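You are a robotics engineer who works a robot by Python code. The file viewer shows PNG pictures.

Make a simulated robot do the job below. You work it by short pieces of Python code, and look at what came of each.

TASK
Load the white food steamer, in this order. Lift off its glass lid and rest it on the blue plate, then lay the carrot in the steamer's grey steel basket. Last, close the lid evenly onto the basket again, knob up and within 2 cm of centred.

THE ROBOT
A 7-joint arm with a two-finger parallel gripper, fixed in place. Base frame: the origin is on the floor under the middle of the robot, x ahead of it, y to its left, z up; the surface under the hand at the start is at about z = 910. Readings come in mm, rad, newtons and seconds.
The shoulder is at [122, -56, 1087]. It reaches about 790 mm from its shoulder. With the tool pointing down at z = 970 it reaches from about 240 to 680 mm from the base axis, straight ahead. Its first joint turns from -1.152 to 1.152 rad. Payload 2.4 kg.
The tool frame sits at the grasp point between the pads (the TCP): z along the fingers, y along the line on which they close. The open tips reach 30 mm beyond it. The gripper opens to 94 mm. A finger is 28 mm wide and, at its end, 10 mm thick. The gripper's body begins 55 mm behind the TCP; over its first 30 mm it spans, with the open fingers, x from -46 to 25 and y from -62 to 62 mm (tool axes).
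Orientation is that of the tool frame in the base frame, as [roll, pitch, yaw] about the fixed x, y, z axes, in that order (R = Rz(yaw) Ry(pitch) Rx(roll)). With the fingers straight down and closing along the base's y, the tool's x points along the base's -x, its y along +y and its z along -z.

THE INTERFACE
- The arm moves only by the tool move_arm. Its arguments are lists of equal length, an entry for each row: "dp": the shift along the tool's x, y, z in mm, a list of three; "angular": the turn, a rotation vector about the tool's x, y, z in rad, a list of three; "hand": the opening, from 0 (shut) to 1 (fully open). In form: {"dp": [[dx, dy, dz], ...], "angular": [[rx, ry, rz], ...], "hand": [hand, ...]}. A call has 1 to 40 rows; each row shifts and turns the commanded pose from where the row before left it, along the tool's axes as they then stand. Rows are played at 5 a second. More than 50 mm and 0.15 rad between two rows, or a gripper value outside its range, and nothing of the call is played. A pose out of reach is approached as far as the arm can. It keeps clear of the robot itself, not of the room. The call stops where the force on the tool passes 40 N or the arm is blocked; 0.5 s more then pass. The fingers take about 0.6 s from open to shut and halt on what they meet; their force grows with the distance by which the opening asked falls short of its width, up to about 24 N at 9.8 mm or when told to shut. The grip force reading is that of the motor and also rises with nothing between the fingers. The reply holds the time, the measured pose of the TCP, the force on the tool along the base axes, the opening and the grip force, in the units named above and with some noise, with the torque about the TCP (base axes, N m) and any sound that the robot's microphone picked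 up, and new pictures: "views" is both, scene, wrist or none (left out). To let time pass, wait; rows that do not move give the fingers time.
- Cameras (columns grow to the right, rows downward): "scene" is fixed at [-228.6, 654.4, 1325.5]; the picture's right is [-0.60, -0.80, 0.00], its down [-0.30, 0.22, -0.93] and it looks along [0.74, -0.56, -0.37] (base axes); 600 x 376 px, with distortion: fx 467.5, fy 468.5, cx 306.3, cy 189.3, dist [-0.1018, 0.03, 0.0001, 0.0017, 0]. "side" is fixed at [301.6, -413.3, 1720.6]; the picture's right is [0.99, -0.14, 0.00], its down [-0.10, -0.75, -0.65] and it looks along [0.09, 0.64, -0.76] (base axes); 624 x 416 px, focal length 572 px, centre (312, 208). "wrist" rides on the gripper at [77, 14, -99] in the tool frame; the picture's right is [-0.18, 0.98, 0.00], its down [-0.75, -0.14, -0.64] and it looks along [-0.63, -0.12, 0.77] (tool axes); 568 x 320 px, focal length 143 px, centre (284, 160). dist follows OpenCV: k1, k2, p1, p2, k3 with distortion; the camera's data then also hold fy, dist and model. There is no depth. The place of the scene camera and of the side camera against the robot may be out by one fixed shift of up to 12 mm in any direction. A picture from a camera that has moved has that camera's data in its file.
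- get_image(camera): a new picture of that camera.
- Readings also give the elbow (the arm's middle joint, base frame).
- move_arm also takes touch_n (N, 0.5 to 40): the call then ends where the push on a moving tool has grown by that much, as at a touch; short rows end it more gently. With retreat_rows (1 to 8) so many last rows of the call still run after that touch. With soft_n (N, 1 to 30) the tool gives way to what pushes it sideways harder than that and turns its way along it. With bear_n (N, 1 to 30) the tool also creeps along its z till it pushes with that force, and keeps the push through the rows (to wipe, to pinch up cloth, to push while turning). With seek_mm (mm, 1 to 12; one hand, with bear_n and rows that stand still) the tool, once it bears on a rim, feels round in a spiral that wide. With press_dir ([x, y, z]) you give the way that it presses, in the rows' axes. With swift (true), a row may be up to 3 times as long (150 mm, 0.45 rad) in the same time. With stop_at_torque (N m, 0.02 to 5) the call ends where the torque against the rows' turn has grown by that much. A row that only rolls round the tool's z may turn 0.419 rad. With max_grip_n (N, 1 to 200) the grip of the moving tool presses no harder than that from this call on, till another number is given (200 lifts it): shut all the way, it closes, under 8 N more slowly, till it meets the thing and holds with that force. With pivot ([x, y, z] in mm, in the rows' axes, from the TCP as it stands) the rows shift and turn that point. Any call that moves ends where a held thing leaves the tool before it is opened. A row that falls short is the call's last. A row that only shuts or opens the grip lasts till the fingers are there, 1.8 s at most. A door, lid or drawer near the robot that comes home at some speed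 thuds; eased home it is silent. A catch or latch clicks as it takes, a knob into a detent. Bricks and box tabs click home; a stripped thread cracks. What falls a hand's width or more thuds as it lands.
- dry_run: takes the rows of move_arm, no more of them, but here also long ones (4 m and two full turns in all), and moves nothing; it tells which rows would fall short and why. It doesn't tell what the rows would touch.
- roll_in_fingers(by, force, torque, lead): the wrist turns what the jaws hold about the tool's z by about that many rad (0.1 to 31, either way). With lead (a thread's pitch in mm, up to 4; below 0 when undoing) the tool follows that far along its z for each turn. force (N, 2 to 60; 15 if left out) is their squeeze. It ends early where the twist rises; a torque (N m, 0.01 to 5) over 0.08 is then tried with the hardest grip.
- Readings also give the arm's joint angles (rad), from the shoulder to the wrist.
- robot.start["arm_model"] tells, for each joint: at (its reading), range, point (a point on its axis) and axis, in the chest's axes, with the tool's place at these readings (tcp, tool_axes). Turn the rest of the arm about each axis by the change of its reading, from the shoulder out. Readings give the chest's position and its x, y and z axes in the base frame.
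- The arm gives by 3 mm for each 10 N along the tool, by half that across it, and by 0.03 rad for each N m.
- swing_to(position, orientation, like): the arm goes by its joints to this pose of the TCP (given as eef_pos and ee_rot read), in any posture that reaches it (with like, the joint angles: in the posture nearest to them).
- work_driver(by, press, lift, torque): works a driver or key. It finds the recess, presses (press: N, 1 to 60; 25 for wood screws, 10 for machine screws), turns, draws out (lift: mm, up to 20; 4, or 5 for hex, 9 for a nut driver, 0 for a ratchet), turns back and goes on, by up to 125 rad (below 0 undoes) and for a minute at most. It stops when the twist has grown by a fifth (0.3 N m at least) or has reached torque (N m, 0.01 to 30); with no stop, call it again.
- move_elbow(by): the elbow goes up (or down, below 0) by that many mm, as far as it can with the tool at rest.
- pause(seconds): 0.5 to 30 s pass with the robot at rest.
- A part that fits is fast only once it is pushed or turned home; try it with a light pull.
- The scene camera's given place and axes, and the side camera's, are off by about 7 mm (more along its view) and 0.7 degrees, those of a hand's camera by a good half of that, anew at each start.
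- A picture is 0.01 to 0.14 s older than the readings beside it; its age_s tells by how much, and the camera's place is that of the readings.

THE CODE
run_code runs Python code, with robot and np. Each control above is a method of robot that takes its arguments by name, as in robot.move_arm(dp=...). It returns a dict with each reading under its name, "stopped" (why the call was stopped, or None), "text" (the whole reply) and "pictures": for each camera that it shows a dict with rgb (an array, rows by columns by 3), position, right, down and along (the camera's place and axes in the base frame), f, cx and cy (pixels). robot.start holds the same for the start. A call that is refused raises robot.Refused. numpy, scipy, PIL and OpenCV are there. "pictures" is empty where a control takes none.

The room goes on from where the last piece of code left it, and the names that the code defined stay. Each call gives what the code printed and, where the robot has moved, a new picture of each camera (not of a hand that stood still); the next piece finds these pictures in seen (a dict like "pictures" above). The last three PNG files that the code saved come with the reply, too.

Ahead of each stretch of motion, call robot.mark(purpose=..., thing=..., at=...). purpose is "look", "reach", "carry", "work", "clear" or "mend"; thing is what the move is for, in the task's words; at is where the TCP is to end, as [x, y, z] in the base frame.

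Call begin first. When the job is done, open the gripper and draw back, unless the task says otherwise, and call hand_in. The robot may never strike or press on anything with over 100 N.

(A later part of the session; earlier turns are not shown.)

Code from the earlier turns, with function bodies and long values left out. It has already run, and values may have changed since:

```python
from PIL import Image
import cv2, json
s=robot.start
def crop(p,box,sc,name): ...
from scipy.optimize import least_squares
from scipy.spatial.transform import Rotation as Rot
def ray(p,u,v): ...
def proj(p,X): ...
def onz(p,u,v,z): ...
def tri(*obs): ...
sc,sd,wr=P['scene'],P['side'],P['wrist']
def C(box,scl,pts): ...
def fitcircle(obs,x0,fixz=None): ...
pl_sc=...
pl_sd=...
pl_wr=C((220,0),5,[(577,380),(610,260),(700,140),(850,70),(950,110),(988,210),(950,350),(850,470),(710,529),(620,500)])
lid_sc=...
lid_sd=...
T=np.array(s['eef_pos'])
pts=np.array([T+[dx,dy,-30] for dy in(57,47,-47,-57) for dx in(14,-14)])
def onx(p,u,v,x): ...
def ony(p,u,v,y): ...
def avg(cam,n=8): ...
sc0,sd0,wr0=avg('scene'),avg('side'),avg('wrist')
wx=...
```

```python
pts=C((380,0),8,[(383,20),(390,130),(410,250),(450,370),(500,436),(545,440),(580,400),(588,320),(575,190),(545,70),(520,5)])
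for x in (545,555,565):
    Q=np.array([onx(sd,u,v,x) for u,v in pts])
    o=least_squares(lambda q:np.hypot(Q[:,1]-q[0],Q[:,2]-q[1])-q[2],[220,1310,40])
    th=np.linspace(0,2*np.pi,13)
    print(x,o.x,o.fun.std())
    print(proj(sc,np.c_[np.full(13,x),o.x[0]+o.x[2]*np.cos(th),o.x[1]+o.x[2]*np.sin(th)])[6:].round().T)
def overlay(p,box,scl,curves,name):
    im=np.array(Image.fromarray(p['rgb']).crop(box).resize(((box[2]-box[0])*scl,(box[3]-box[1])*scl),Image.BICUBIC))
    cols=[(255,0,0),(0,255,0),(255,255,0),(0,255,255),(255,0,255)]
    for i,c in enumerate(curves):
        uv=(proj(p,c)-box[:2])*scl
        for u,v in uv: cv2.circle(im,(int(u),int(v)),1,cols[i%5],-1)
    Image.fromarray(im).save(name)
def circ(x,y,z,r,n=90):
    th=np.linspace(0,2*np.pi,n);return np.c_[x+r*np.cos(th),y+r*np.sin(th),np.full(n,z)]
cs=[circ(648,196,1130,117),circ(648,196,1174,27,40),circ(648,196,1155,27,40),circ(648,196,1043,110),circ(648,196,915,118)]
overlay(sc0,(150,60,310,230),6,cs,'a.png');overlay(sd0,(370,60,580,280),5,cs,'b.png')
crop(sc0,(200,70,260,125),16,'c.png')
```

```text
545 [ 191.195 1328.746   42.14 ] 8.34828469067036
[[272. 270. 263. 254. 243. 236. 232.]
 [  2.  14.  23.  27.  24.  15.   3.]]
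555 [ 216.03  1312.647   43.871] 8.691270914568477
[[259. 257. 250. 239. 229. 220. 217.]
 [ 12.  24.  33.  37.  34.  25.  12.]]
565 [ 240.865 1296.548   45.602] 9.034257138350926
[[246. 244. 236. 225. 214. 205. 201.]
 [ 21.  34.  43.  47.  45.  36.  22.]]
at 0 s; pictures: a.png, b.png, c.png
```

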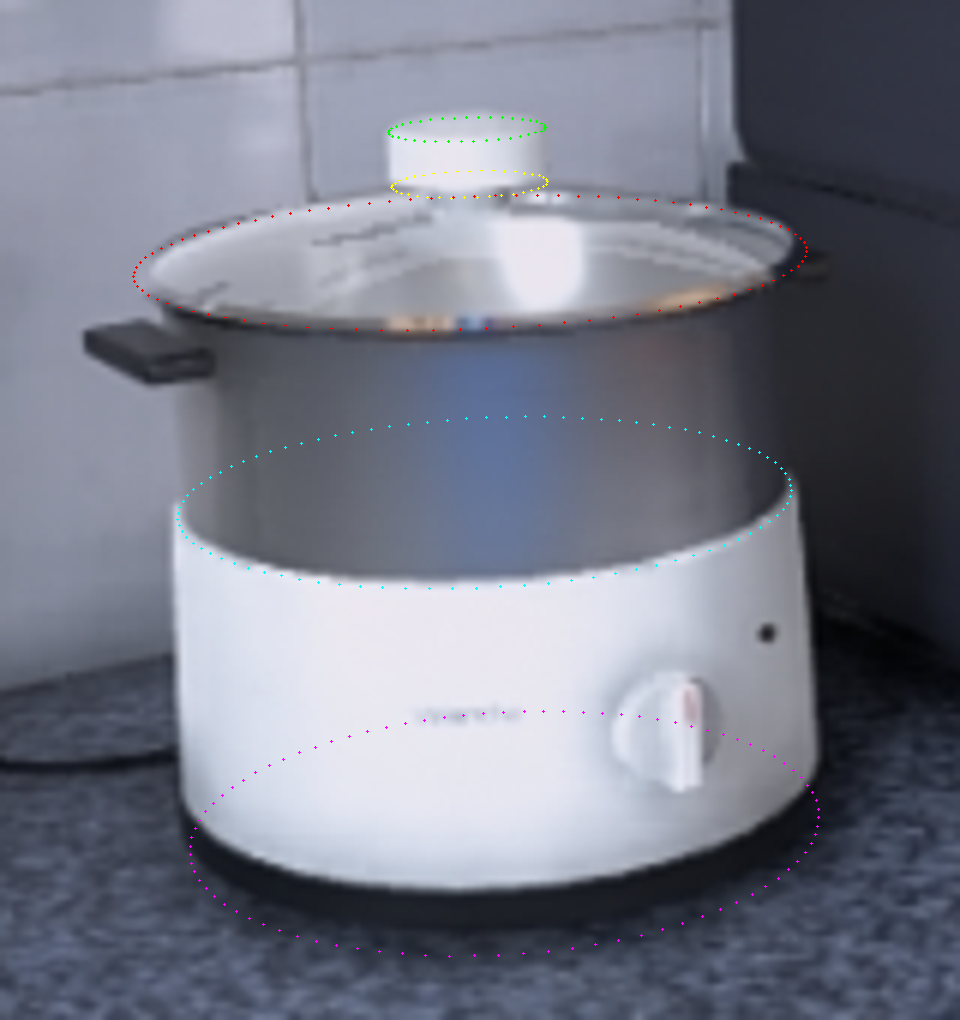

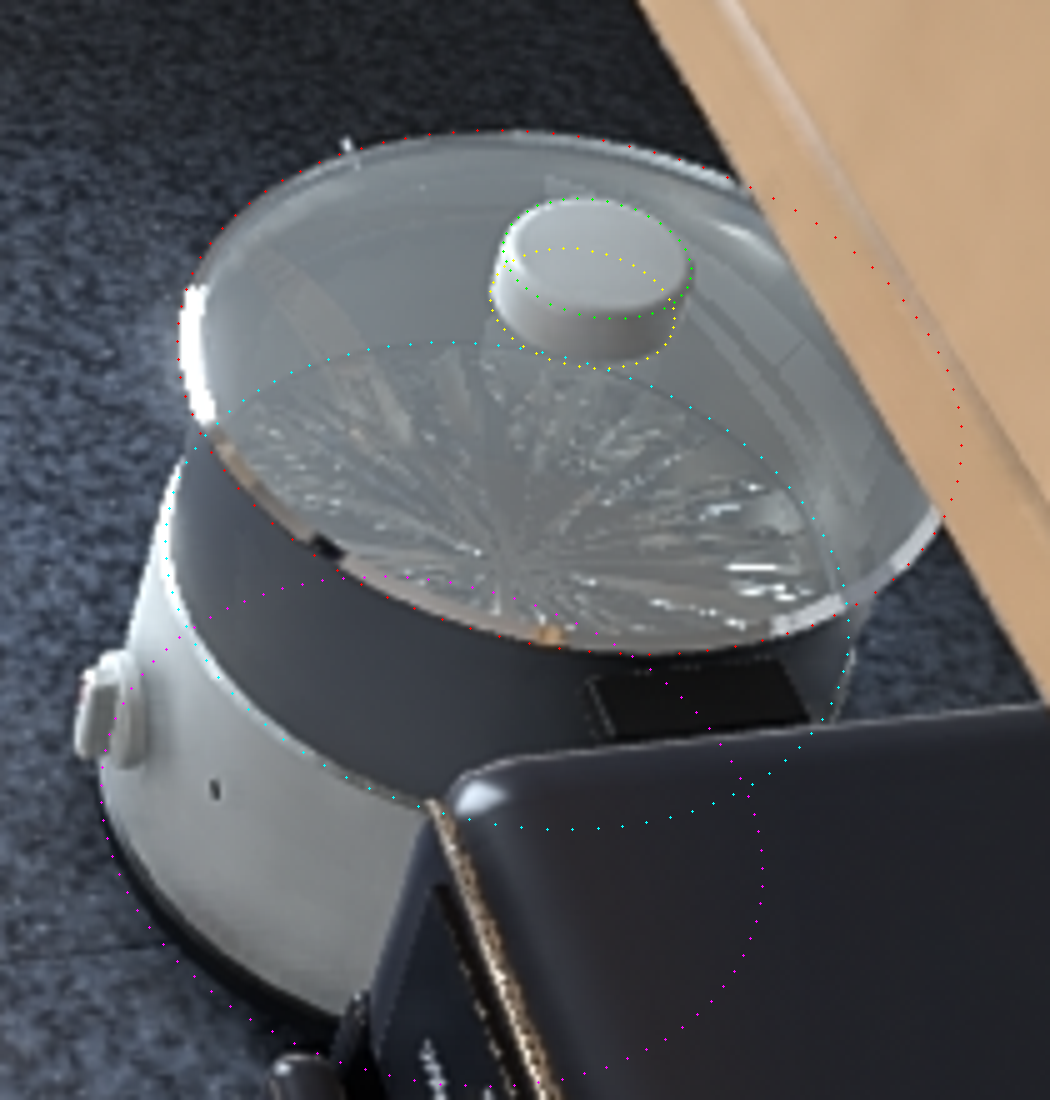

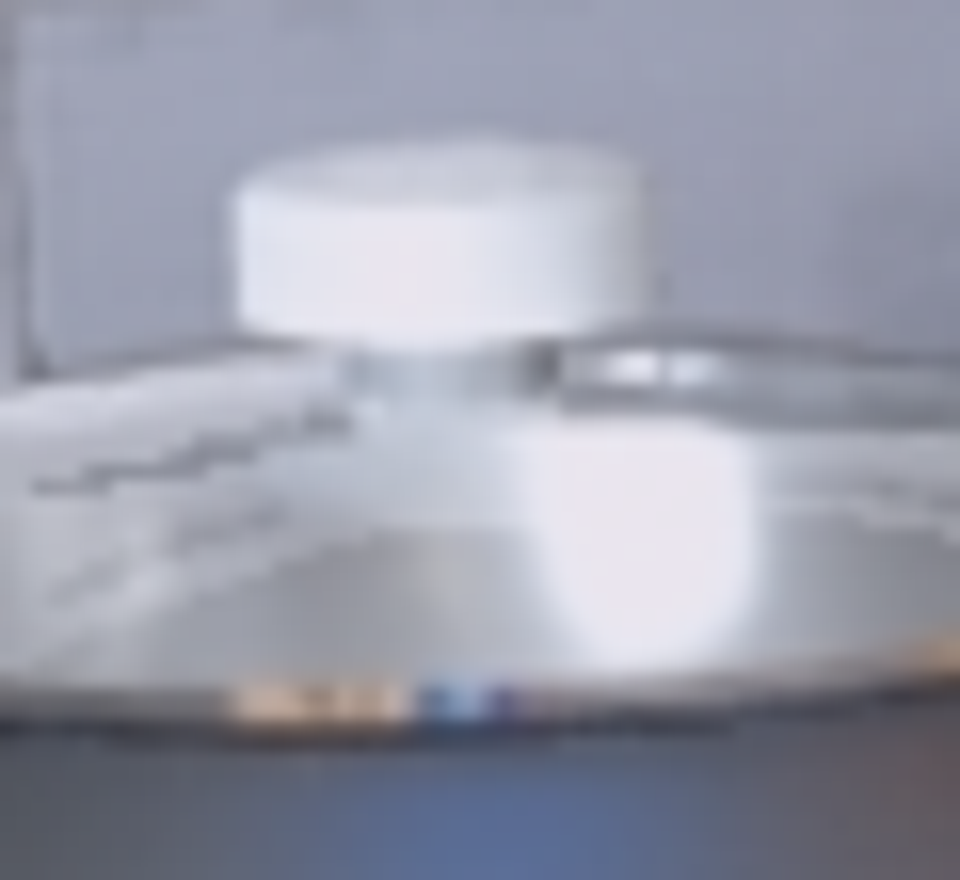

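```python
def Rof(r): return Rot.from_euler('xyz',r['ee_rot']).as_matrix()
def corr(p,name,q,R=None):
    i={'scene':0,'side':6,'wrist':12}[name];t=q[i:i+3];w=q[i+3:i+6]
    if name=='wrist': t=R@t;w=R@w
    else: t=t+q[18:21]
    D=Rot.from_rotvec(w).as_matrix();m=dict(p);m['position']=np.array(p['position'])+t
    for k in('right','down','along'):m[k]=D@np.array(p[k])
    return m
R0=Rof(s);T0=np.array(s['eef_pos'])
def tp(T,R,v): return T+R@np.array(v,float)
known=[]  # (cam name, cam, R, X, uv)
for v,uv in zip([(-14,57,30),(14,57,30),(14,47,30),(-14,-47,30),(14,-47,30),(14,-57,30)],C((300,0),8,[(231,567),(330,581),(364,576),(619,529),(720,543),(751,538)])): known.append(('scene',sc,R0,tp(T0,R0,v),uv))
for v,uv in zip([(14,-56,30),(-14,-56,30)],C((180,0),6,[(455,984),(594,972)])): known.append(('side',sd,R0,tp(T0,R0,v),uv))
for v,uv in zip([(14,57,30),(14,47,30),(14,-47,30),(14,-57,30),(-14,-47,30)],C((220,0),5,[(620,575),(573,585),(105,667),(68,672),(148,768)])): known.append(('wrist',wr,R0,tp(T0,R0,v),uv))
free=[ # list of obs, z or None
 ([('scene',sc,R0,(150+466/6,60+128/6)),('side',sd,R0,(370+596/5,60+257/5))],None),
 ([('scene',sc,R0,(150+767/6,60+633/6)),('side',sd,R0,(370+215/5,60+790/5)),('wrist',wr,R0,(220+410/5,804/5))],None),
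 ([('scene',sc,R0,(160+1178/5,180+190/5)),('side',sd,R0,(200+438/5,110+1083/5)),('wrist',wr,R0,(220+128/5,455/5))],None),
 ([('scene',sc,R0,(160+957/5,180+103/5)),('side',sd,R0,(200+862/5,110+1066/5)),('wrist',wr,R0,(220+192/5,661/5))],None),
 ([('scene',sc,R0,(160+1000/5,180+372/5)),('side',sd,R0,(200+305/5,110+772/5)),('wrist',wr,R0,(220+347/5,328/5))],910),
]
def BA():
    X0=np.concatenate([tri(*[(o[1],)+tuple(o[3]) for o in ob])[0] for ob,z in free])
    sig=np.r_[[5]*3,[.008]*3,[5]*3,[.008]*3,[2.5]*3,[.005]*3,[5]*3]
    def res(x):
        q=x[:21]*sig;r=list(x[:21])
        for n,p,R,X,uv in known: r+=list((proj(corr(p,n,q,R),X)[0]-uv)/(1.5))
        for j,(ob,z) in enumerate(free):
            X=x[25+3*j:28+3*j]
            for n,p,R,uv in ob: r+=list((proj(corr(p,n,q,R),X)[0]-uv)/0.7)
            if z: r.append((X[2]-z)/3)
        c=x[21:25]
        for n,p,pts in(('scene',sc,pl_sc),('side',sd,pl_sd),('wrist',wr,pl_wr)):
            m=corr(p,n,q,R0)
            r+=[(np.linalg.norm(onz(m,u,v,c[2])[:2]-c[:2])-c[3])/1.5 for u,v in pts]
        return np.array(r)
    o=least_squares(res,np.r_[np.zeros(21),330,355,930,95,X0])
    sd_=np.sqrt(np.diag(np.linalg.inv(o.jac.T@o.jac)))
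    print('cost',o.cost,len(o.fun),'plate',o.x[21:25]);print(np.c_[o.x[25:].reshape(-1,3),sd_[25:].reshape(-1,3)]);print(o.x[:21]*sig)
    return o.x[:21]*sig
Q=BA()
S1,S2,W1=corr(sc,'scene',Q),corr(sd,'side',Q),corr(wr,'wrist',Q,R0)
print('wall',onz(S1,100/2,393/2,910),onz(W1,1303/3,556/3,910))
print('cab',onx(S1,100,2.5,589),onx(W1,400/3,930/3,589),onx(W1,1430/3,910/3,589),onz(S2,580,200,1325))
for wx in (890,900):
    m=dict(S1);M=np.array([-1,1,1.]);m['position']=S1['position']*M+[2*wx,0,0]
    for k in('right','down','along'):m[k]=S1[k]*M
    print(wx,tri((m,627/5,66/5),(S2,380+480/8,187/8)))
```

```text
cost 19.13387907951869 109 plate [327.844 347.574 930.85   94.785]
[[ 647.339  187.893 1167.231    2.497    2.099    1.909]
 [ 542.008  135.964 1000.552    2.116    1.678    2.162]
 [ 321.279    8.508  927.91     1.527    1.638    2.183]
 [ 454.836    2.511  916.547    1.92     1.756    2.501]
 [ 286.954  139.319  910.364    1.483    1.569    1.908]]
[ 1.599 -2.958  0.202  0.     0.008 -0.001 -1.651 -2.948 -1.142 -0.003
  0.001 -0.001  1.962 -4.543 -1.851  0.002  0.002  0.001 -0.052 -5.905
 -0.94 ]
wall [896.517 536.13  910.   ] [887.447 740.272 910.   ]
cab [ 589.     439.647 1325.914] [ 589.    -241.207 1330.557] [ 589.     366.063 1329.46 ] [ 588.81  -116.636 1325.   ]
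890 (array([ 558.291,  214.127, 1299.035]), [4.7, 4.7])
900 (array([ 557.052,  209.002, 1300.122]), [6.6, 6.6])
at 0 s; pictures: none, as the robot has not moved
```

```python
from scipy.interpolate import PchipInterpolator
AM=s['arm_model'];CH=np.array(s['chest position'])
def fk(q):
    R=np.eye(3);t=np.zeros(3);pts=[];axs=[]
    for i in range(7):
        p=np.array(AM['point'][i]);a=np.array(AM['axis'][i]);a=a/np.linalg.norm(a)
        pts.append(R@p+t+CH);axs.append(R@a)
        D=Rot.from_rotvec(a*(q[i]-AM['at'][i])).as_matrix()
        t=t+R@(p-D@p);R=R@D
    return R@np.array(AM['tcp'])+t+CH,R@np.array(AM['tool_axes']).T,np.array(pts),np.array(axs)
RG=np.array(AM['range'])
def ik(q,T,R,it=25):
    q=np.array(q,float)
    for _ in range(it):
        t,r,p,a=fk(q);e=np.r_[(T-t)/1000,0.3*Rot.from_matrix(R@r.T).as_rotvec()]
        if np.linalg.norm(e)<2e-4:break
        J=np.r_[np.cross(a,(t-p)/1000).T,0.3*a.T]
        q=np.clip(q+np.clip(J.T@np.linalg.solve(J@J.T+1e-4*np.eye(6),e),-.1,.1),RG[:,0],RG[:,1])
    return q,np.linalg.norm(e)*1000
def Rt(th,psi,lean=0):  # degrees: tilt forward, heading, lean sideways
    return Rot.from_euler('z',psi,degrees=True).as_matrix()@Rot.from_euler('x',lean,degrees=True).as_matrix()@Rot.from_euler('y',-th,degrees=True).as_matrix()@np.diag([-1,1,-1.])
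def path(W,v=42,w=0.125,nmin=3):
    """W rows: x,y,z,tilt,heading,lean,hand -> eased, smooth list of poses"""
    W=np.array(W,float);Rs=[Rt(*a[3:6]) for a in W]
    d=[max(np.linalg.norm(W[i+1,:3]-W[i,:3])/v,Rot.from_matrix(Rs[i].T@Rs[i+1]).magnitude()/w,1e-3) for i in range(len(W)-1)]
    u=np.r_[0,np.cumsum(d)];f=PchipInterpolator(u,W)
    uu=np.linspace(0,u[-1],400);F=f(uu);RR=[Rt(*a[3:6]) for a in F]
    dd=np.r_[0,np.cumsum([max(np.linalg.norm(F[i+1,:3]-F[i,:3])/v,Rot.from_matrix(RR[i].T@RR[i+1]).magnitude()/w,1e-6) for i in range(399)])]
    n=nmin
    while True:
        k=np.arange(n)+.5;vel=np.minimum(1,np.minimum(k,n-k)/3.)
        if vel.sum()>=dd[-1]:break
        n+=1
    return f(np.interp(np.cumsum(vel)/vel.sum()*dd[-1],dd,uu))
def rows(T,R,F):
    dp=[];an=[];h=[]
    for a in F:
        Rn=Rt(*a[3:6]);dp.append((R.T@(a[:3]-T)).tolist());an.append(Rot.from_matrix(R.T@Rn).as_rotvec().tolist());h.append(float(np.clip(a[6],0,1)));T,R=a[:3],Rn
    return dict(dp=dp,angular=an,hand=h)
def boxpts(x0,x1,y0,y1,z0,z1,st=10):
    g=np.array(np.meshgrid(*[np.linspace(a,b,max(2,int(abs(b-a)/st)+2)) for a,b in((x0,x1),(y0,y1),(z0,z1))])).reshape(3,-1).T
    return g
def cylpts(r,z0,z1):
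    return np.concatenate([circ(0,0,z,r,20) for z in np.linspace(z0,z1,4)])
BODY=np.concatenate([boxpts(-26,26,-62,62,-55,-72),boxpts(-26,26,-52,52,-72,-112),boxpts(-46,-25,-25,25,-80,-112),cylpts(35,-112,-150)])
def robpts(q,T,R,op):
    _,_,p,a=fk(q)
    f=np.concatenate([boxpts(-14,14,sg*op/2,sg*(op/2+12),-55,30) for sg in(1,-1)])
    hand=np.c_[np.r_[BODY,f]@R.T+T,np.zeros(len(BODY)+len(f))]
    cam=np.r_[T+R@[77,14,-99],0][None]
    k=np.linspace(0,1,12)[:,None]
    arm=np.r_[np.c_[p[6]+k*(p[5]-p[6]),np.full(12,35)],np.c_[p[5]+k*(p[4]-p[5]),np.full(12,40)],np.r_[p[3],55][None]]
    return hand,cam,arm
def dbox(X,lo,hi):
    d=np.maximum(np.array(lo)-X[:,:3],X[:,:3]-np.array(hi));return np.linalg.norm(np.maximum(d,0),axis=1)+np.minimum(d.max(1),0)-X[:,3]
CHARM=np.array([557,211,1300.]);ST=np.array([647.5,188.])
def dcharm(X):
    a=np.abs(X[:,0]-CHARM[0])-7;b=np.hypot(X[:,1]-CHARM[1],X[:,2]-CHARM[2])-41
    return np.hypot(np.maximum(a,0),np.maximum(b,0))+np.minimum(np.maximum(a,b),0)-X[:,3]
def dwall(X):
    a=np.abs(np.linalg.norm(X[:,:2]-ST,axis=1)-111)-5;b=X[:,2]-1122
    return np.hypot(np.maximum(a,0),np.maximum(b,0))+np.minimum(np.maximum(a,b),0)-X[:,3]
def check(q,F):
    for a in F:
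        R=Rt(*a[3:6]);q,e=ik(q,a[:3],R);h,c,m=robpts(q,a[:3],R,94*a[6]);A=np.r_[h,c,m]
        print(a[:6].round().astype(int),'q',q.round(2),'e%.0f cab%.0f charm%.0f fry%.0f rim%.0f camrim%.0f low%.0f'%(e,dbox(A,[588,-900,1327],[900,900,2000]).min(),dcharm(A).min(),min(dbox(A,[512,-420,910],[890,-25,1215]).min(),dbox(A,[452,-140,940],[520,-100,1092]).min()),dwall(h).min(),dwall(c).min(),(A[:,2]-A[:,3]).min()))
    return q
TH,PS=64,30
zt=Rt(TH,PS)[:,2]
G=np.array([647.3,188,1164.]);Tg=G-16*zt
hd=np.array([np.cos(np.radians(PS)),np.sin(np.radians(PS)),0])
pre=Tg-38*hd+[0,0,12]
cur=np.r_[T0,0,0,0,1]
F=path([cur,np.r_[pre,TH,PS,0,1]])
check(s['joint angles'],F)
print(robot.dry_run(**rows(T0,R0,F))['text'])
```

```text
[ 318  126 1253    1    0    0] q [ 0.43 -1.19 -0.1   1.63 -0.01  1.6   0.75] e0 cab225 charm190 fry201 rim224 camrim374 low1223
[ 332  128 1250    4    2    0] q [ 0.43 -1.19 -0.09  1.63 -0.05  1.54  0.72] e0 cab215 charm180 fry187 rim210 camrim362 low1219
[ 356  131 1244   10    4    0] q [ 0.44 -1.19 -0.07  1.65 -0.1   1.44  0.67] e0 cab198 charm165 fry165 rim186 camrim341 low1212
[ 385  134 1237   16    7    0] q [ 0.46 -1.18 -0.05  1.67 -0.16  1.29  0.62] e0 cab177 charm147 fry142 rim159 camrim315 low1204
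[ 414  138 1229   22   10    0] q [ 0.48 -1.18 -0.03  1.7  -0.21  1.14  0.57] e0 cab158 charm128 fry126 rim133 camrim287 low1196
[ 443  142 1222   29   13    0] q [ 0.51 -1.18  0.    1.73 -0.25  0.96  0.53] e0 cab138 charm108 fry119 rim108 camrim257 low1189
[ 472  145 1215   35   16    0] q [ 0.54 -1.17  0.04  1.75 -0.28  0.78  0.49] e0 cab119 charm87 fry116 rim86 camrim226 low1183
[ 501  149 1208   42   19    0] q [ 0.57 -1.17  0.09  1.77 -0.3   0.59  0.45] e0 cab101 charm70 fry107 rim62 camrim193 low1176
[ 530  153 1201   48   22    0] q [ 0.61 -1.16  0.16  1.78 -0.31  0.39  0.39] e0 cab84 charm54 fry97 rim48 camrim159 low1170
[ 559  156 1194   54   26    0] q [ 0.66 -1.16  0.24  1.76 -0.25  0.2   0.28] e0 cab73 charm38 fry94 rim43 camrim124 low1165
[ 583  159 1188   60   28    0] q [ 0.87 -1.36  0.39  1.62  0.03  0.08 -0.03] e0 cab68 charm28 fry87 rim45 camrim94 low1161
[ 597  161 1184   63   30    0] q [ 1.12 -1.59  0.55  1.43  0.54  0.08 -0.56] e5 cab68 charm26 fry86 rim50 camrim76 low1158
[ 602  162 1183   64   30    0] q [ 1.12 -1.6   0.57  1.41  0.85  0.07 -0.88] e18 cab68 charm27 fry86 rim52 camrim69 low1157
every row is in reach
at 0 s; pictures: scene, wrist, side
```

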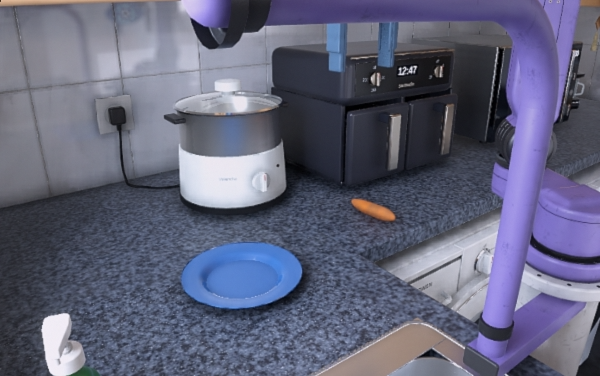

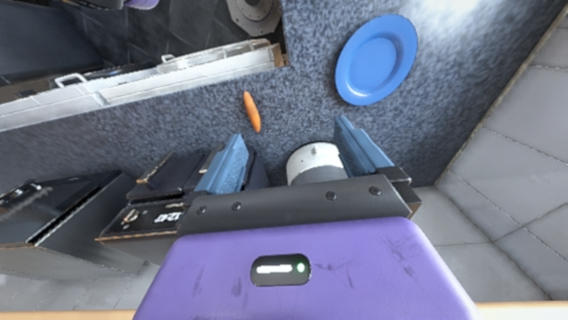

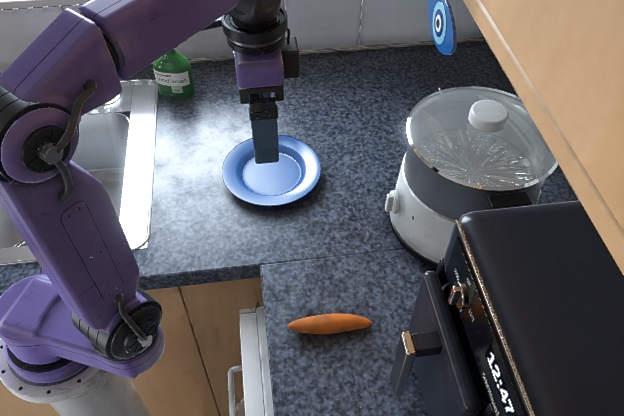

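```python
def lidplan(TH,PS,PS2):
    zt=Rt(TH,PS)[:,2];Tg=G-16*zt
    hd=np.array([np.cos(np.radians(PS)),np.sin(np.radians(PS)),0])
    pre=Tg-38*hd+[0,0,10]
    A=path([cur,np.r_[pre,TH,PS,0,1]])
    B=path([A[-1],np.r_[Tg,TH,PS,0,1]])
    def K(x,y,z,ps): return np.r_[np.array([x,y,z])-16*Rt(TH,ps)[:,2],TH,ps,0,.55]
    Cc=path([K(*G,PS),K(G[0],G[1],G[2]+18,PS),K(600,180,1194,PS+1),K(480,240,1190,38),K(370,320,1140,54),K(328,348,1060,PS2),K(328,348,990,PS2)])
    return A,B,Cc
for TH,PS in((64,25),):
    A,B,Cc=lidplan(TH,PS,60)
    q=check(s['joint angles'],A);q=check(q,B);q=check(q,Cc)
    print(robot.dry_run(**rows(T0,R0,np.r_[A,B,Cc]))['text'])
for TH in (55,60,64,68,72):
    check([.43,-1.0,.4,1.5,0,.1,0],[np.r_[G+[0,0,dz]-16*Rt(TH,25)[:,2],TH,25,0,.55] for dz in(0,18)])
```

```text
[ 318  126 1253    1    0    0] q [ 0.43 -1.19 -0.1   1.63 -0.01  1.6   0.75] e0 cab225 charm190 fry202 rim224 camrim374 low1223
[ 332  128 1250    4    2    0] q [ 0.43 -1.19 -0.09  1.63 -0.05  1.54  0.73] e0 cab215 charm180 fry187 rim209 camrim362 low1219
[ 356  131 1243   10    4    0] q [ 0.44 -1.19 -0.07  1.65 -0.11  1.44  0.69] e0 cab198 charm165 fry166 rim185 camrim341 low1211
[ 385  135 1236   16    6    0] q [ 0.45 -1.18 -0.05  1.67 -0.17  1.3   0.65] e0 cab178 charm147 fry144 rim158 camrim315 low1203
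[ 413  139 1229   22    9    0] q [ 0.47 -1.18 -0.03  1.7  -0.22  1.14  0.62] e0 cab159 charm128 fry128 rim132 camrim287 low1196
[ 442  143 1221   29   11    0] q [ 0.49 -1.18  0.    1.73 -0.28  0.98  0.6 ] e0 cab140 charm108 fry120 rim108 camrim257 low1188
[ 471  148 1214   35   14    0] q [ 0.52 -1.17  0.04  1.76 -0.33  0.8   0.58] e0 cab121 charm87 fry118 rim86 camrim226 low1181
[ 499  152 1207   42   16    0] q [ 0.55 -1.17  0.09  1.78 -0.39  0.61  0.58] e0 cab104 charm69 fry114 rim62 camrim193 low1175
[ 528  156 1199   48   19    0] q [ 0.57 -1.15  0.15  1.79 -0.48  0.42  0.61] e0 cab88 charm54 fry105 rim47 camrim159 low1169
[ 557  160 1192   54   21    0] q [ 0.59 -1.12  0.22  1.8  -0.64  0.23  0.73] e0 cab77 charm38 fry100 rim41 camrim124 low1163
[ 581  163 1186   60   23    0] q [ 0.72 -1.24  0.33  1.72 -1.11  0.11  1.16] e0 cab73 charm25 fry98 rim44 camrim93 low1159
[ 595  165 1182   63   25    0] q [ 0.98 -1.49  0.49  1.54 -1.3   0.08  1.34] e0 cab73 charm22 fry96 rim49 camrim75 low1156
[ 600  166 1181   64   25    0] q [ 1.05 -1.56  0.53  1.48 -1.34  0.07  1.37] e0 cab73 charm22 fry96 rim51 camrim68 low1155
[ 604  168 1180   64   25    0] q [ 1.03 -1.54  0.54  1.47 -1.33  0.07  1.36] e0 cab72 charm20 fry98 rim52 camrim64 low1154
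[ 617  174 1176   64   25    0] q [ 0.96 -1.47  0.56  1.45 -1.32  0.06  1.35] e0 cab69 charm18 fry104 rim54 camrim50 low1150
[ 630  180 1172   64   25    0] q [ 0.89 -1.39  0.58  1.43 -1.31  0.06  1.34] e0 cab67 charm16 fry104 rim51 camrim36 low1146
[ 634  182 1171   64   25    0] q [ 0.87 -1.36  0.59  1.42 -1.31  0.06  1.33] e0 cab67 charm15 fry104 rim50 camrim32 low1145
[ 634  182 1178   64   25    0] q [ 0.8  -1.29  0.55  1.46 -1.29  0.05  1.31] e0 cab61 charm11 fry106 rim57 camrim37 low1152
[ 628  181 1194   64   25    0] q [ 0.64 -1.12  0.45  1.56 -1.24  0.04  1.26] e0 cab48 charm1 fry111 rim73 camrim54 low1168
[ 597  174 1201   64   26    0] q [ 0.81 -1.32  0.41  1.6  -1.3   0.06  1.33] e0 cab57 charm11 fry105 rim72 camrim80 low1175
[ 558  179 1201   64   28    0] q [ 1.02 -1.59  0.4   1.62 -1.43  0.08  1.47] e0 cab81 charm39 fry110 rim54 camrim109 low1175
[ 523  196 1200   64   31    0] q [ 1.12 -1.76  0.38  1.65 -1.59  0.07  1.63] e10 cab103 charm53 fry131 rim53 camrim135 low1174
[ 490  218 1198   64   35    0] q [ 1.12 -1.83  0.34  1.71 -1.96  0.07  2.  ] e20 cab124 charm60 fry156 rim51 camrim160 low1173
[ 457  239 1196   64   40    0] q [ 1.12 -1.87  0.3   1.79 -2.35  0.08  2.38] e0 cab147 charm79 fry183 rim61 camrim185 low1170
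[ 425  260 1187   64   44    0] q [ 1.12 -1.94  0.29  1.84 -2.68  0.11  2.71] e0 cab174 charm110 fry212 rim84 camrim208 low1161
[ 396  283 1173   64   49    0] q [ 1.02 -1.93  0.27  1.93 -2.86  0.18  2.89] e0 cab201 charm138 fry241 rim113 camrim229 low1147
[ 369  303 1153   64   53    0] q [ 0.81 -1.8   0.22  2.08 -2.86  0.28  2.95] e15 cab230 charm166 fry268 rim144 camrim249 low1128
[ 345  320 1127   64   57    0] q [ 0.67 -1.74  0.23  2.18 -2.86  0.4   3.  ] e28 cab262 charm197 fry289 rim171 camrim268 low1101
[ 327  332 1094   64   59    0] q [ 0.61 -1.73  0.31  2.25 -2.86  0.53  3.  ] e30 cab293 charm228 fry300 rim183 camrim283 low1069
[ 321  336 1056   64   60    0] q [ 0.63 -1.76  0.44  2.26 -2.86  0.67  3.  ] e37 cab322 charm254 fry303 rim188 camrim287 low1030
[ 321  336 1023   64   60    0] q [ 0.67 -1.8   0.55  2.24 -2.86  0.77  3.  ] e45 cab346 charm275 fry303 rim188 camrim287 low997
[ 321  336 1004   64   60    0] q [ 0.7  -1.82  0.63  2.22 -2.86  0.82  3.  ] e49 cab345 charm288 fry303 rim188 camrim287 low978
[321 336 997  64  60   0] q [ 0.71 -1.84  0.65  2.21 -2.86  0.83  3.  ] e50 cab345 charm293 fry303 rim188 camrim287 low971
would fall short: row 27, 28, 29, 30, 31, 32 (row 27: joint 5 at its end (1 is at the shoulder); short by 9.0 mm and 0.017 rad; another posture of the arm reaches the last pose)
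[ 635  182 1173   55   25    0] q [ 0.46 -0.9   0.45  1.54 -0.02  0.19  0.02] e0 cab52 charm2 fry115 rim62 camrim51 low1145
[ 635  182 1191   55   25    0] q [ 0.46 -0.9   0.43  1.5  -0.01  0.25  0.01] e0 cab34 charm-6 fry117 rim79 camrim67 low1163
[ 635  182 1172   60   25    0] q [ 0.45 -0.89  0.43  1.63 -0.05  0.03  0.05] e0 cab60 charm8 fry109 rim56 camrim40 low1145
[ 635  182 1190   60   25    0] q [ 0.46 -0.9   0.41  1.59 -0.04  0.09  0.05] e0 cab42 charm-1 fry114 rim74 camrim56 low1163
[ 634  182 1171   64   25    0] q [ 0.41 -0.84  0.42  1.71 -0.06 -0.1   0.06] e0 cab67 charm15 fry104 rim50 camrim32 low1145
[ 634  182 1189   64   25    0] q [ 0.42 -0.86  0.39  1.67 -0.07 -0.04  0.07] e0 cab50 charm3 fry110 rim68 camrim47 low1163
[ 634  182 1170   68   25    0] q [ 0.37 -0.79  0.41  1.78 -0.07 -0.23  0.06] e0 cab76 charm22 fry100 rim45 camrim25 low1136
[ 634  182 1188   68   25    0] q [ 0.38 -0.8   0.38  1.75 -0.08 -0.17  0.07] e0 cab59 charm9 fry104 rim63 camrim38 low1154
[ 634  182 1169   72   25    0] q [ 0.36 -0.78  0.41  1.83 -0.05 -0.36  0.04] e0 cab84 charm29 fry97 rim40 camrim19 low1126
[ 634  182 1187   72   25    0] q [ 0.36 -0.78  0.38  1.8  -0.06 -0.3   0.05] e0 cab67 charm14 fry100 rim58 camrim29 low1144
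at 0 s; pictures: scene, wrist, side
```

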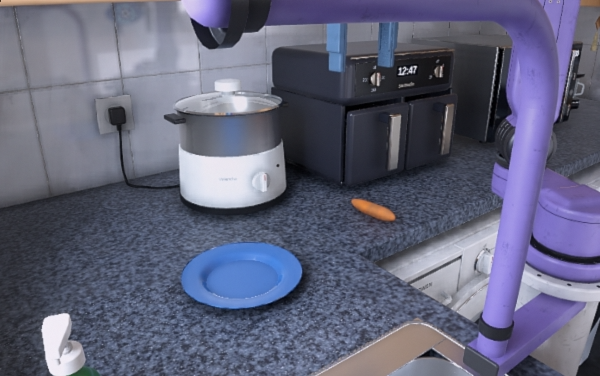

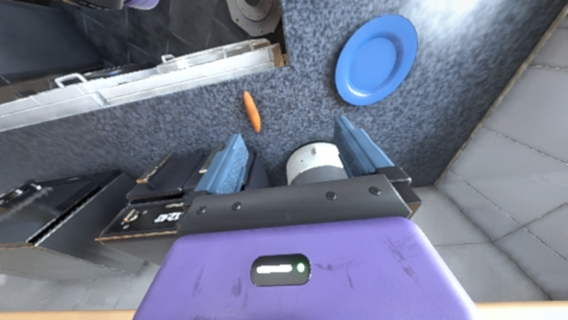

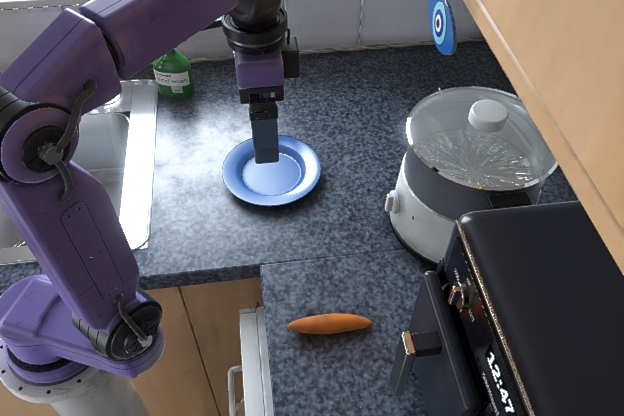

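```python
def tool(X): return R0.T@(X-T0)
X,e=tri((S2,180+365/6,622/6),(W1,585/3,590/3));print('rail',tool(X),e)
yr=X[1]
for n,uv in (('rail top',(358,540)),('rail bot r',(623,602)),('purple top l',(345,385)),('purple top r',(612,365))): print(n,tool(ony(S2,180+uv[0]/6,uv[1]/6,yr)))
for hw in (15,20,25,30):
    print(hw,tool(ony(S2,180+712/6,302/6,T0[1]-hw)),tool(ony(S2,180+716/6,463/6,T0[1]-hw)),tool(ony(S2,180+697/6,222/6,T0[1]+hw)))
print('ring',tool(ony(S2,180+253/6,125/6,T0[1])),tool(ony(S2,180+645/6,95/6,T0[1])))
```

```text
rail [ 23.945 -47.46  -57.347] [0.8, 0.8]
rail top [ 22.787 -47.447 -76.613]
rail bot r [-24.232 -47.431 -57.287]
purple top l [  21.819  -47.427 -109.688]
purple top r [ -24.298  -47.4   -109.281]
15 [-45.513 -14.915 -98.012] [-45.628 -14.936 -62.22 ] [-46.279  15.084 -95.217]
20 [ -44.965  -19.913 -101.454] [-45.079 -19.934 -65.998] [-46.805  20.082 -91.934]
25 [ -44.416  -24.912 -104.895] [-44.529 -24.932 -69.776] [-47.331  25.081 -88.651]
30 [ -43.868  -29.91  -108.337] [-43.98  -29.93  -73.553] [-47.857  30.079 -85.368]
ring [  33.261    0.058 -131.541] [ -35.985    0.099 -131.62 ]
at 0 s; pictures: none, as the robot has not moved
```

```python
BODY=np.concatenate([boxpts(-25,25,-48,48,-55,-112),boxpts(-46,-25,-18,18,-62,-100),cylpts(34,-112,-145)])
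def shoulder(j1): return 134*np.array([np.cos(j1),-np.sin(j1)])+CH[:2]
def head(x,y,j1): d=np.array([x,y])-shoulder(j1);return np.degrees(np.arctan2(d[1],d[0]))
# pose vector: x,y,z,tilt,heading offset from the arm plane,lean,hand,j1,roll
def RP(a): return Rt(a[3],head(a[0],a[1],a[7])+a[4],a[5])@Rot.from_euler('z',a[8],degrees=True).as_matrix()
def path(W,v=42,w=0.125,nmin=3,e0=3.,e1=3.):
    W=np.array(W,float)
    def dist(F):
        Rs=[RP(a) for a in F]
        return np.r_[0,np.cumsum([max(np.linalg.norm(F[i+1,:3]-F[i,:3])/v,Rot.from_matrix(Rs[i].T@Rs[i+1]).magnitude()/w,1e-6) for i in range(len(F)-1)])]
    u=dist(W);f=PchipInterpolator(u,W);uu=np.linspace(0,u[-1],400);dd=dist(f(uu));n=nmin
    while True:
        k=np.arange(n)+.5;vel=np.minimum(1,np.minimum(k/e0,(n-k)/e1))
        if vel.sum()>=dd[-1]:break
        n+=1
    return f(np.interp(np.cumsum(vel)/vel.sum()*dd[-1],dd,uu))
def rows(T,R,F):
    dp=[];an=[];h=[]
    for a in F:
        Rn=RP(a);dp.append((R.T@(a[:3]-T)).tolist());an.append(Rot.from_matrix(R.T@Rn).as_rotvec().tolist());h.append(float(np.clip(a[6],0,1)));T,R=a[:3],Rn
    return dict(dp=dp,angular=an,hand=h)
def check(q,F):
    for a in F:
        R=RP(a);q,e=ik(q,a[:3],R);h,c,m=robpts(q,a[:3],R,94*a[6]);A=np.r_[h,c,m]
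        print(a[:6].round().astype(int),'q',q.round(2),'e%.0f cab%.0f charm%.0f fry%.0f rim%.0f camrim%.0f low%.0f'%(e,dbox(A,[588,-900,1327],[900,900,2000]).min(),dcharm(A).min(),min(dbox(A,[512,-420,910],[890,-25,1215]).min(),dbox(A,[452,-140,940],[520,-100,1092]).min()),dwall(h).min(),dwall(c).min(),(A[:,2]-A[:,3]).min()))
    return q
J=0.428
cur=np.r_[T0,0,0,0,1,J,head(T0[0],T0[1],J)]
print(RP(cur))
def K(x,y,z,hand,j1=J,dh=0):
    a=np.r_[x,y,z,TH,dh,0,hand,j1,0.];a[:3]-=16*RP(a)[:,2];return a
TH=68
hd=np.r_[G[:2]-shoulder(J),0];hd/=np.linalg.norm(hd)
pre=K(*(G-40*hd+[0,0,9]),1)
A=path([cur,pre]);B=path([pre,K(*G,1)])
Cc=path([K(*G,.55),K(G[0]-1,G[1],G[2]+15,.55),K(600,172,1192,.55),K(480,230,1185,.55,.3),K(370,320,1140,.55,.15),K(328,348,1060,.55,.1),K(328,348,990,.55,.1)])
q=check(s['joint angles'],A);q=check(q,B);q=check(q,Cc)
print(robot.dry_run(**rows(T0,R0,np.r_[A,B,Cc]))['text'])
```

```text
[[-1. -0.  0.]
 [ 0.  1.  0.]
 [ 0.  0. -1.]]
[ 318  126 1253    1    0    0] q [ 0.44 -1.19 -0.1   1.63 -0.    1.59  0.75] e0 cab225 charm189 fry202 rim224 camrim374 low1222
[ 332  128 1249    4    0    0] q [ 0.45 -1.18 -0.1   1.64 -0.    1.52  0.71] e0 cab214 charm178 fry190 rim210 camrim362 low1216
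[ 355  131 1243   10    0    0] q [ 0.48 -1.17 -0.09  1.66 -0.    1.39  0.66] e0 cab196 charm161 fry170 rim188 camrim342 low1206
[ 382  135 1236   16    0    0] q [ 0.51 -1.16 -0.07  1.69 -0.01  1.23  0.59] e0 cab176 charm141 fry150 rim164 camrim318 low1195
[ 409  139 1229   23    0    0] q [ 0.54 -1.16 -0.05  1.73 -0.01  1.07  0.53] e0 cab156 charm123 fry135 rim135 camrim292 low1186
[ 435  142 1222   29    0    0] q [ 0.56 -1.15 -0.02  1.76 -0.02  0.9   0.47] e0 cab138 charm105 fry124 rim108 camrim265 low1178
[ 461  146 1215   35    0    0] q [ 0.58 -1.15  0.01  1.79 -0.03  0.73  0.42] e0 cab122 charm88 fry116 rim84 camrim237 low1171
[ 486  149 1208   41    0    0] q [ 0.6  -1.15  0.05  1.82 -0.05  0.55  0.37] e0 cab108 charm72 fry111 rim64 camrim207 low1166
[ 512  153 1202   47    0    0] q [ 0.61 -1.15  0.1   1.83 -0.08  0.38  0.34] e0 cab95 charm57 fry106 rim44 camrim177 low1162
[ 536  156 1195   53    0    0] q [ 0.61 -1.13  0.16  1.85 -0.17  0.2   0.35] e0 cab87 charm43 fry105 rim37 camrim145 low1159
[ 561  160 1189   59    0    0] q [ 0.44 -0.9   0.17  1.94 -0.38  0.    0.48] e0 cab82 charm32 fry100 rim40 camrim113 low1156
[ 581  163 1183   64    0    0] q [ 0.24 -0.63  0.18  2.01 -0.31 -0.17  0.32] e0 cab81 charm28 fry98 rim45 camrim86 low1155
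[ 594  164 1180   67    0    0] q [ 0.18 -0.54  0.21  2.01 -0.27 -0.26  0.25] e0 cab82 charm30 fry98 rim48 camrim70 low1148
[ 598  165 1179   68    0    0] q [ 0.17 -0.52  0.22  2.01 -0.26 -0.29  0.22] e0 cab83 charm31 fry99 rim49 camrim64 low1145
[ 602  167 1178   68    0    0] q [ 0.17 -0.52  0.24  2.   -0.26 -0.29  0.22] e0 cab82 charm30 fry101 rim50 camrim59 low1144
[ 616  173 1174   68    0    0] q [ 0.16 -0.51  0.29  1.94 -0.27 -0.28  0.23] e0 cab80 charm29 fry100 rim50 camrim44 low1140
[ 629  180 1171   68    0    0] q [ 0.15 -0.51  0.34  1.88 -0.27 -0.27  0.23] e0 cab78 charm27 fry100 rim48 camrim29 low1137
[ 634  182 1170   68    0    0] q [ 0.15 -0.51  0.36  1.86 -0.27 -0.27  0.23] e0 cab78 charm26 fry100 rim48 camrim25 low1136
[ 634  182 1177   68    0    0] q [ 0.16 -0.52  0.34  1.85 -0.29 -0.25  0.25] e0 cab72 charm21 fry102 rim55 camrim29 low1142
[ 625  178 1191   68    0    0] q [ 0.18 -0.55  0.3   1.86 -0.31 -0.21  0.28] e0 cab61 charm13 fry106 rim67 camrim46 low1157
[ 595  167 1198   68    0    0] q [ 0.2  -0.56  0.19  1.98 -0.3  -0.23  0.27] e0 cab67 charm17 fry100 rim70 camrim75 low1163
[ 556  171 1197   68    0    0] q [ 0.19 -0.59  0.09  2.12 -0.28 -0.26  0.24] e0 cab87 charm40 fry107 rim53 camrim106 low1163
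[ 521  188 1196   68    0    0] q [ 0.16 -0.62  0.    2.22 -0.26 -0.28  0.23] e0 cab113 charm61 fry130 rim50 camrim133 low1161
[ 487  209 1193   68    0    0] q [ 0.12 -0.65 -0.06  2.3  -0.25 -0.29  0.21] e0 cab140 charm66 fry158 rim47 camrim158 low1159
[ 454  230 1189   68    0    0] q [ 0.08 -0.69 -0.11  2.37 -0.24 -0.31  0.2 ] e0 cab160 charm83 fry186 rim57 camrim183 low1155
[ 424  254 1181   68    0    0] q [ 0.03 -0.72 -0.14  2.43 -0.23 -0.35  0.19] e0 cab184 charm112 fry214 rim81 camrim205 low1147
[ 396  279 1169   68    0    0] q [-0.03 -0.74 -0.14  2.49 -0.21 -0.4   0.16] e0 cab211 charm148 fry242 rim111 camrim226 low1135
[ 369  302 1152   68    0    0] q [-0.09 -0.76 -0.11  2.54 -0.19 -0.49  0.14] e0 cab242 charm180 fry269 rim143 camrim246 low1118
[ 345  319 1127   68    0    0] q [-0.09 -0.85 -0.01  2.57 -0.12 -0.62  0.07] e11 cab274 charm211 fry285 rim173 camrim265 low1092
[ 327  331 1094   68    0    0] q [ 0.   -1.04  0.15  2.57 -0.04 -0.79  0.02] e12 cab306 charm241 fry297 rim195 camrim278 low1059
[ 321  335 1055   68    0    0] q [ 0.08 -1.15  0.35  2.57 -0.01 -0.97  0.  ] e4 cab333 charm267 fry300 rim200 camrim283 low1021
[ 321  335 1022   68    0    0] q [ 0.08 -1.16  0.51  2.56 -0.   -1.12  0.  ] e0 cab321 charm282 fry300 rim200 camrim283 low988
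[ 321  335 1003   68    0    0] q [ 0.09 -1.17  0.6   2.55 -0.   -1.2  -0.  ] e0 cab310 charm274 fry301 rim200 camrim283 low968
[321 335 996  68   0   0] q [ 0.09 -1.17  0.63  2.54 -0.   -1.22 -0.  ] e0 cab307 charm270 fry301 rim200 camrim283 low962
every row is in reach
at 0 s; pictures: scene, wrist, side
```

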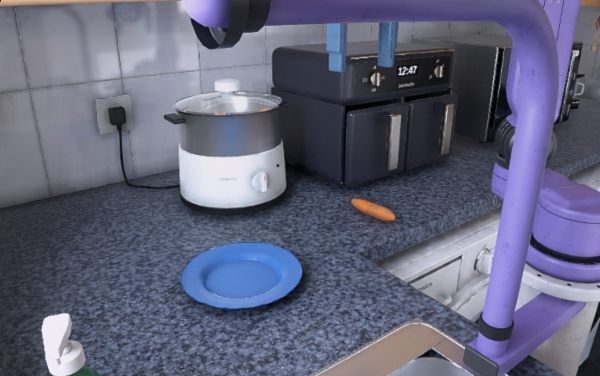

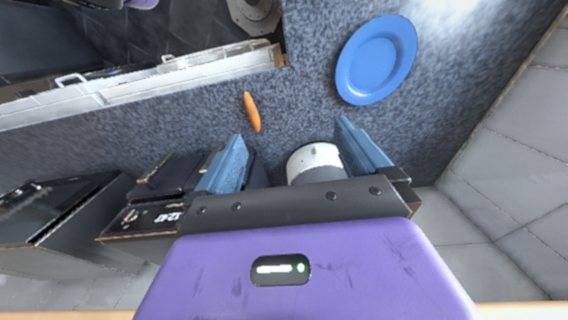

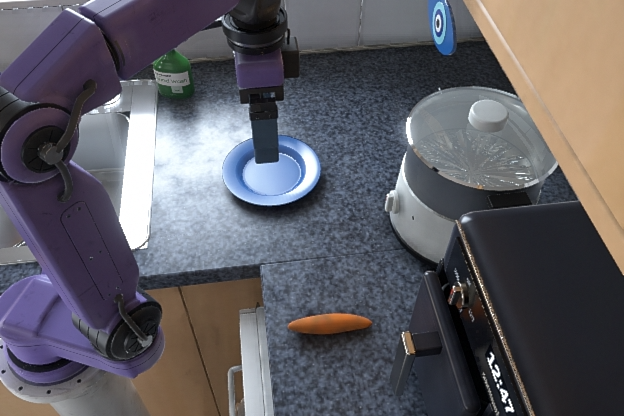

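```python
TH=66.5
pre=K(*(G-40*hd+[0,0,9]),1)
A=path([cur,pre]);B=path([pre,K(*G,1)])
Cc=path([K(*G,.55),K(G[0]-1,G[1],G[2]+15,.55),K(600,172,1192,.55),K(490,240,1185,.55,.3),K(380,335,1130,.55,.3),K(328,348,1050,.55,.3),K(328,348,990,.55,.3)])
t=robot.dry_run(**rows(T0,R0,np.r_[A,B,Cc]))['text'];print(t)
def go(F,**kw):
    global cur,last
    last=robot.move_arm(**rows(cur[:3],RP(cur),F),**kw);cur=F[-1].copy()
    print(last['text']);print('stopped',last['stopped'],'pos err',np.array(last['eef_pos'])-cur[:3],'rot err',Rot.from_matrix(Rof(last)@RP(cur).T).as_rotvec())
    return last
if 'every row' in t:
    robot.mark(purpose='reach',thing='glass lid',at=K(*G,1)[:3].round().tolist())
    r1=go(A)
```

```text
every row is in reach
time: 3.3
eef_pos: [598.9, 165.1, 1178.8]
ee_rot: [-3.139, 1.164, -2.701]
force: [0.4, -0.1, -0.5]
ft_torque: [-0.01, 0.0, 0.01]
grip_width: 94.2
grasp_force: 0.0
joint angles: [0.199, -0.562, 0.23, 1.984, -0.279, -0.244, 0.241]
elbow: [216.0, 4.1, 1395.2]
joints allow a turn about the tool's z of: [4.014, -3.84]
chest position: [0.5, -0.1, 1121.0]
chest axes: [[1.0, 0.0, 0.0], [0.0, 1.0, 0.0], [0.0, 0.0, 1.0]]
stopped None pos err [ 1.188  0.125 -0.58 ] rot err [ 0.    -0.003  0.004]
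at 3 s; pictures: scene, wrist, side
```

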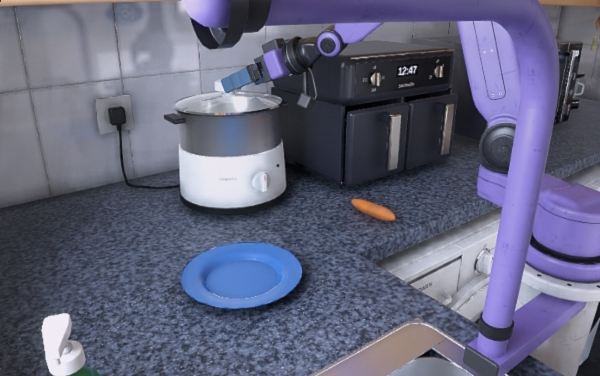

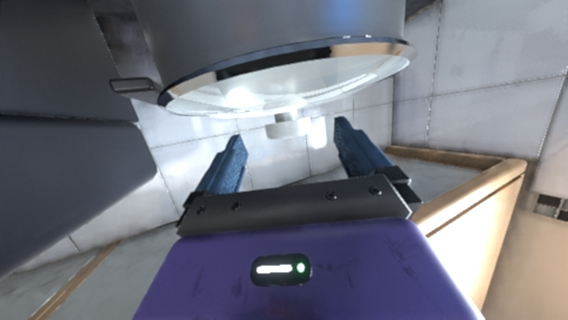

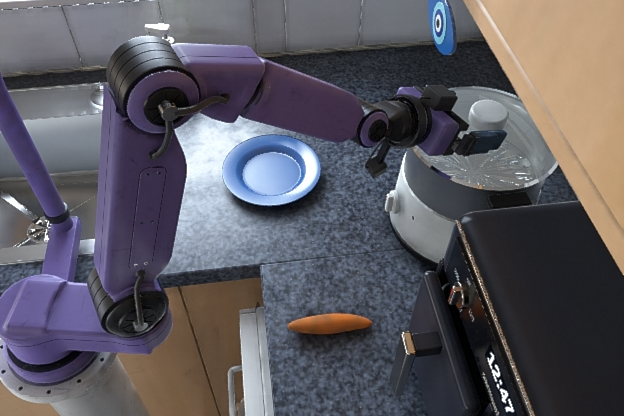

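```python
sc1,sd1,wr1=avg('scene'),avg('side'),avg('wrist')
T1=np.array(r1['eef_pos']);R1=Rof(r1)
def tipsO(T,R,op=94.2): return np.array([tp(T,R,(x,sg*(op/2+y),30)) for sg in(1,-1) for x in(-14,14) for y in(0,10)]+[tp(T,R,(77,14,-99))])
cs=[tipsO(T1,R1),circ(647.3,188,1167,26,40),circ(647.3,188,1150,26,40),circ(647.3,188,1123,115)]
overlay(corr(sc1,'scene',Q),(170,20,350,130),8,cs,'a.png');overlay(corr(sd1,'side',Q),(350,70,540,200),7,cs,'b.png');overlay(corr(wr1,'wrist',Q,R1),(150,20,430,180),5,cs,'c.png')
```

```text
at 3 s; pictures: a.png, b.png, c.png
```

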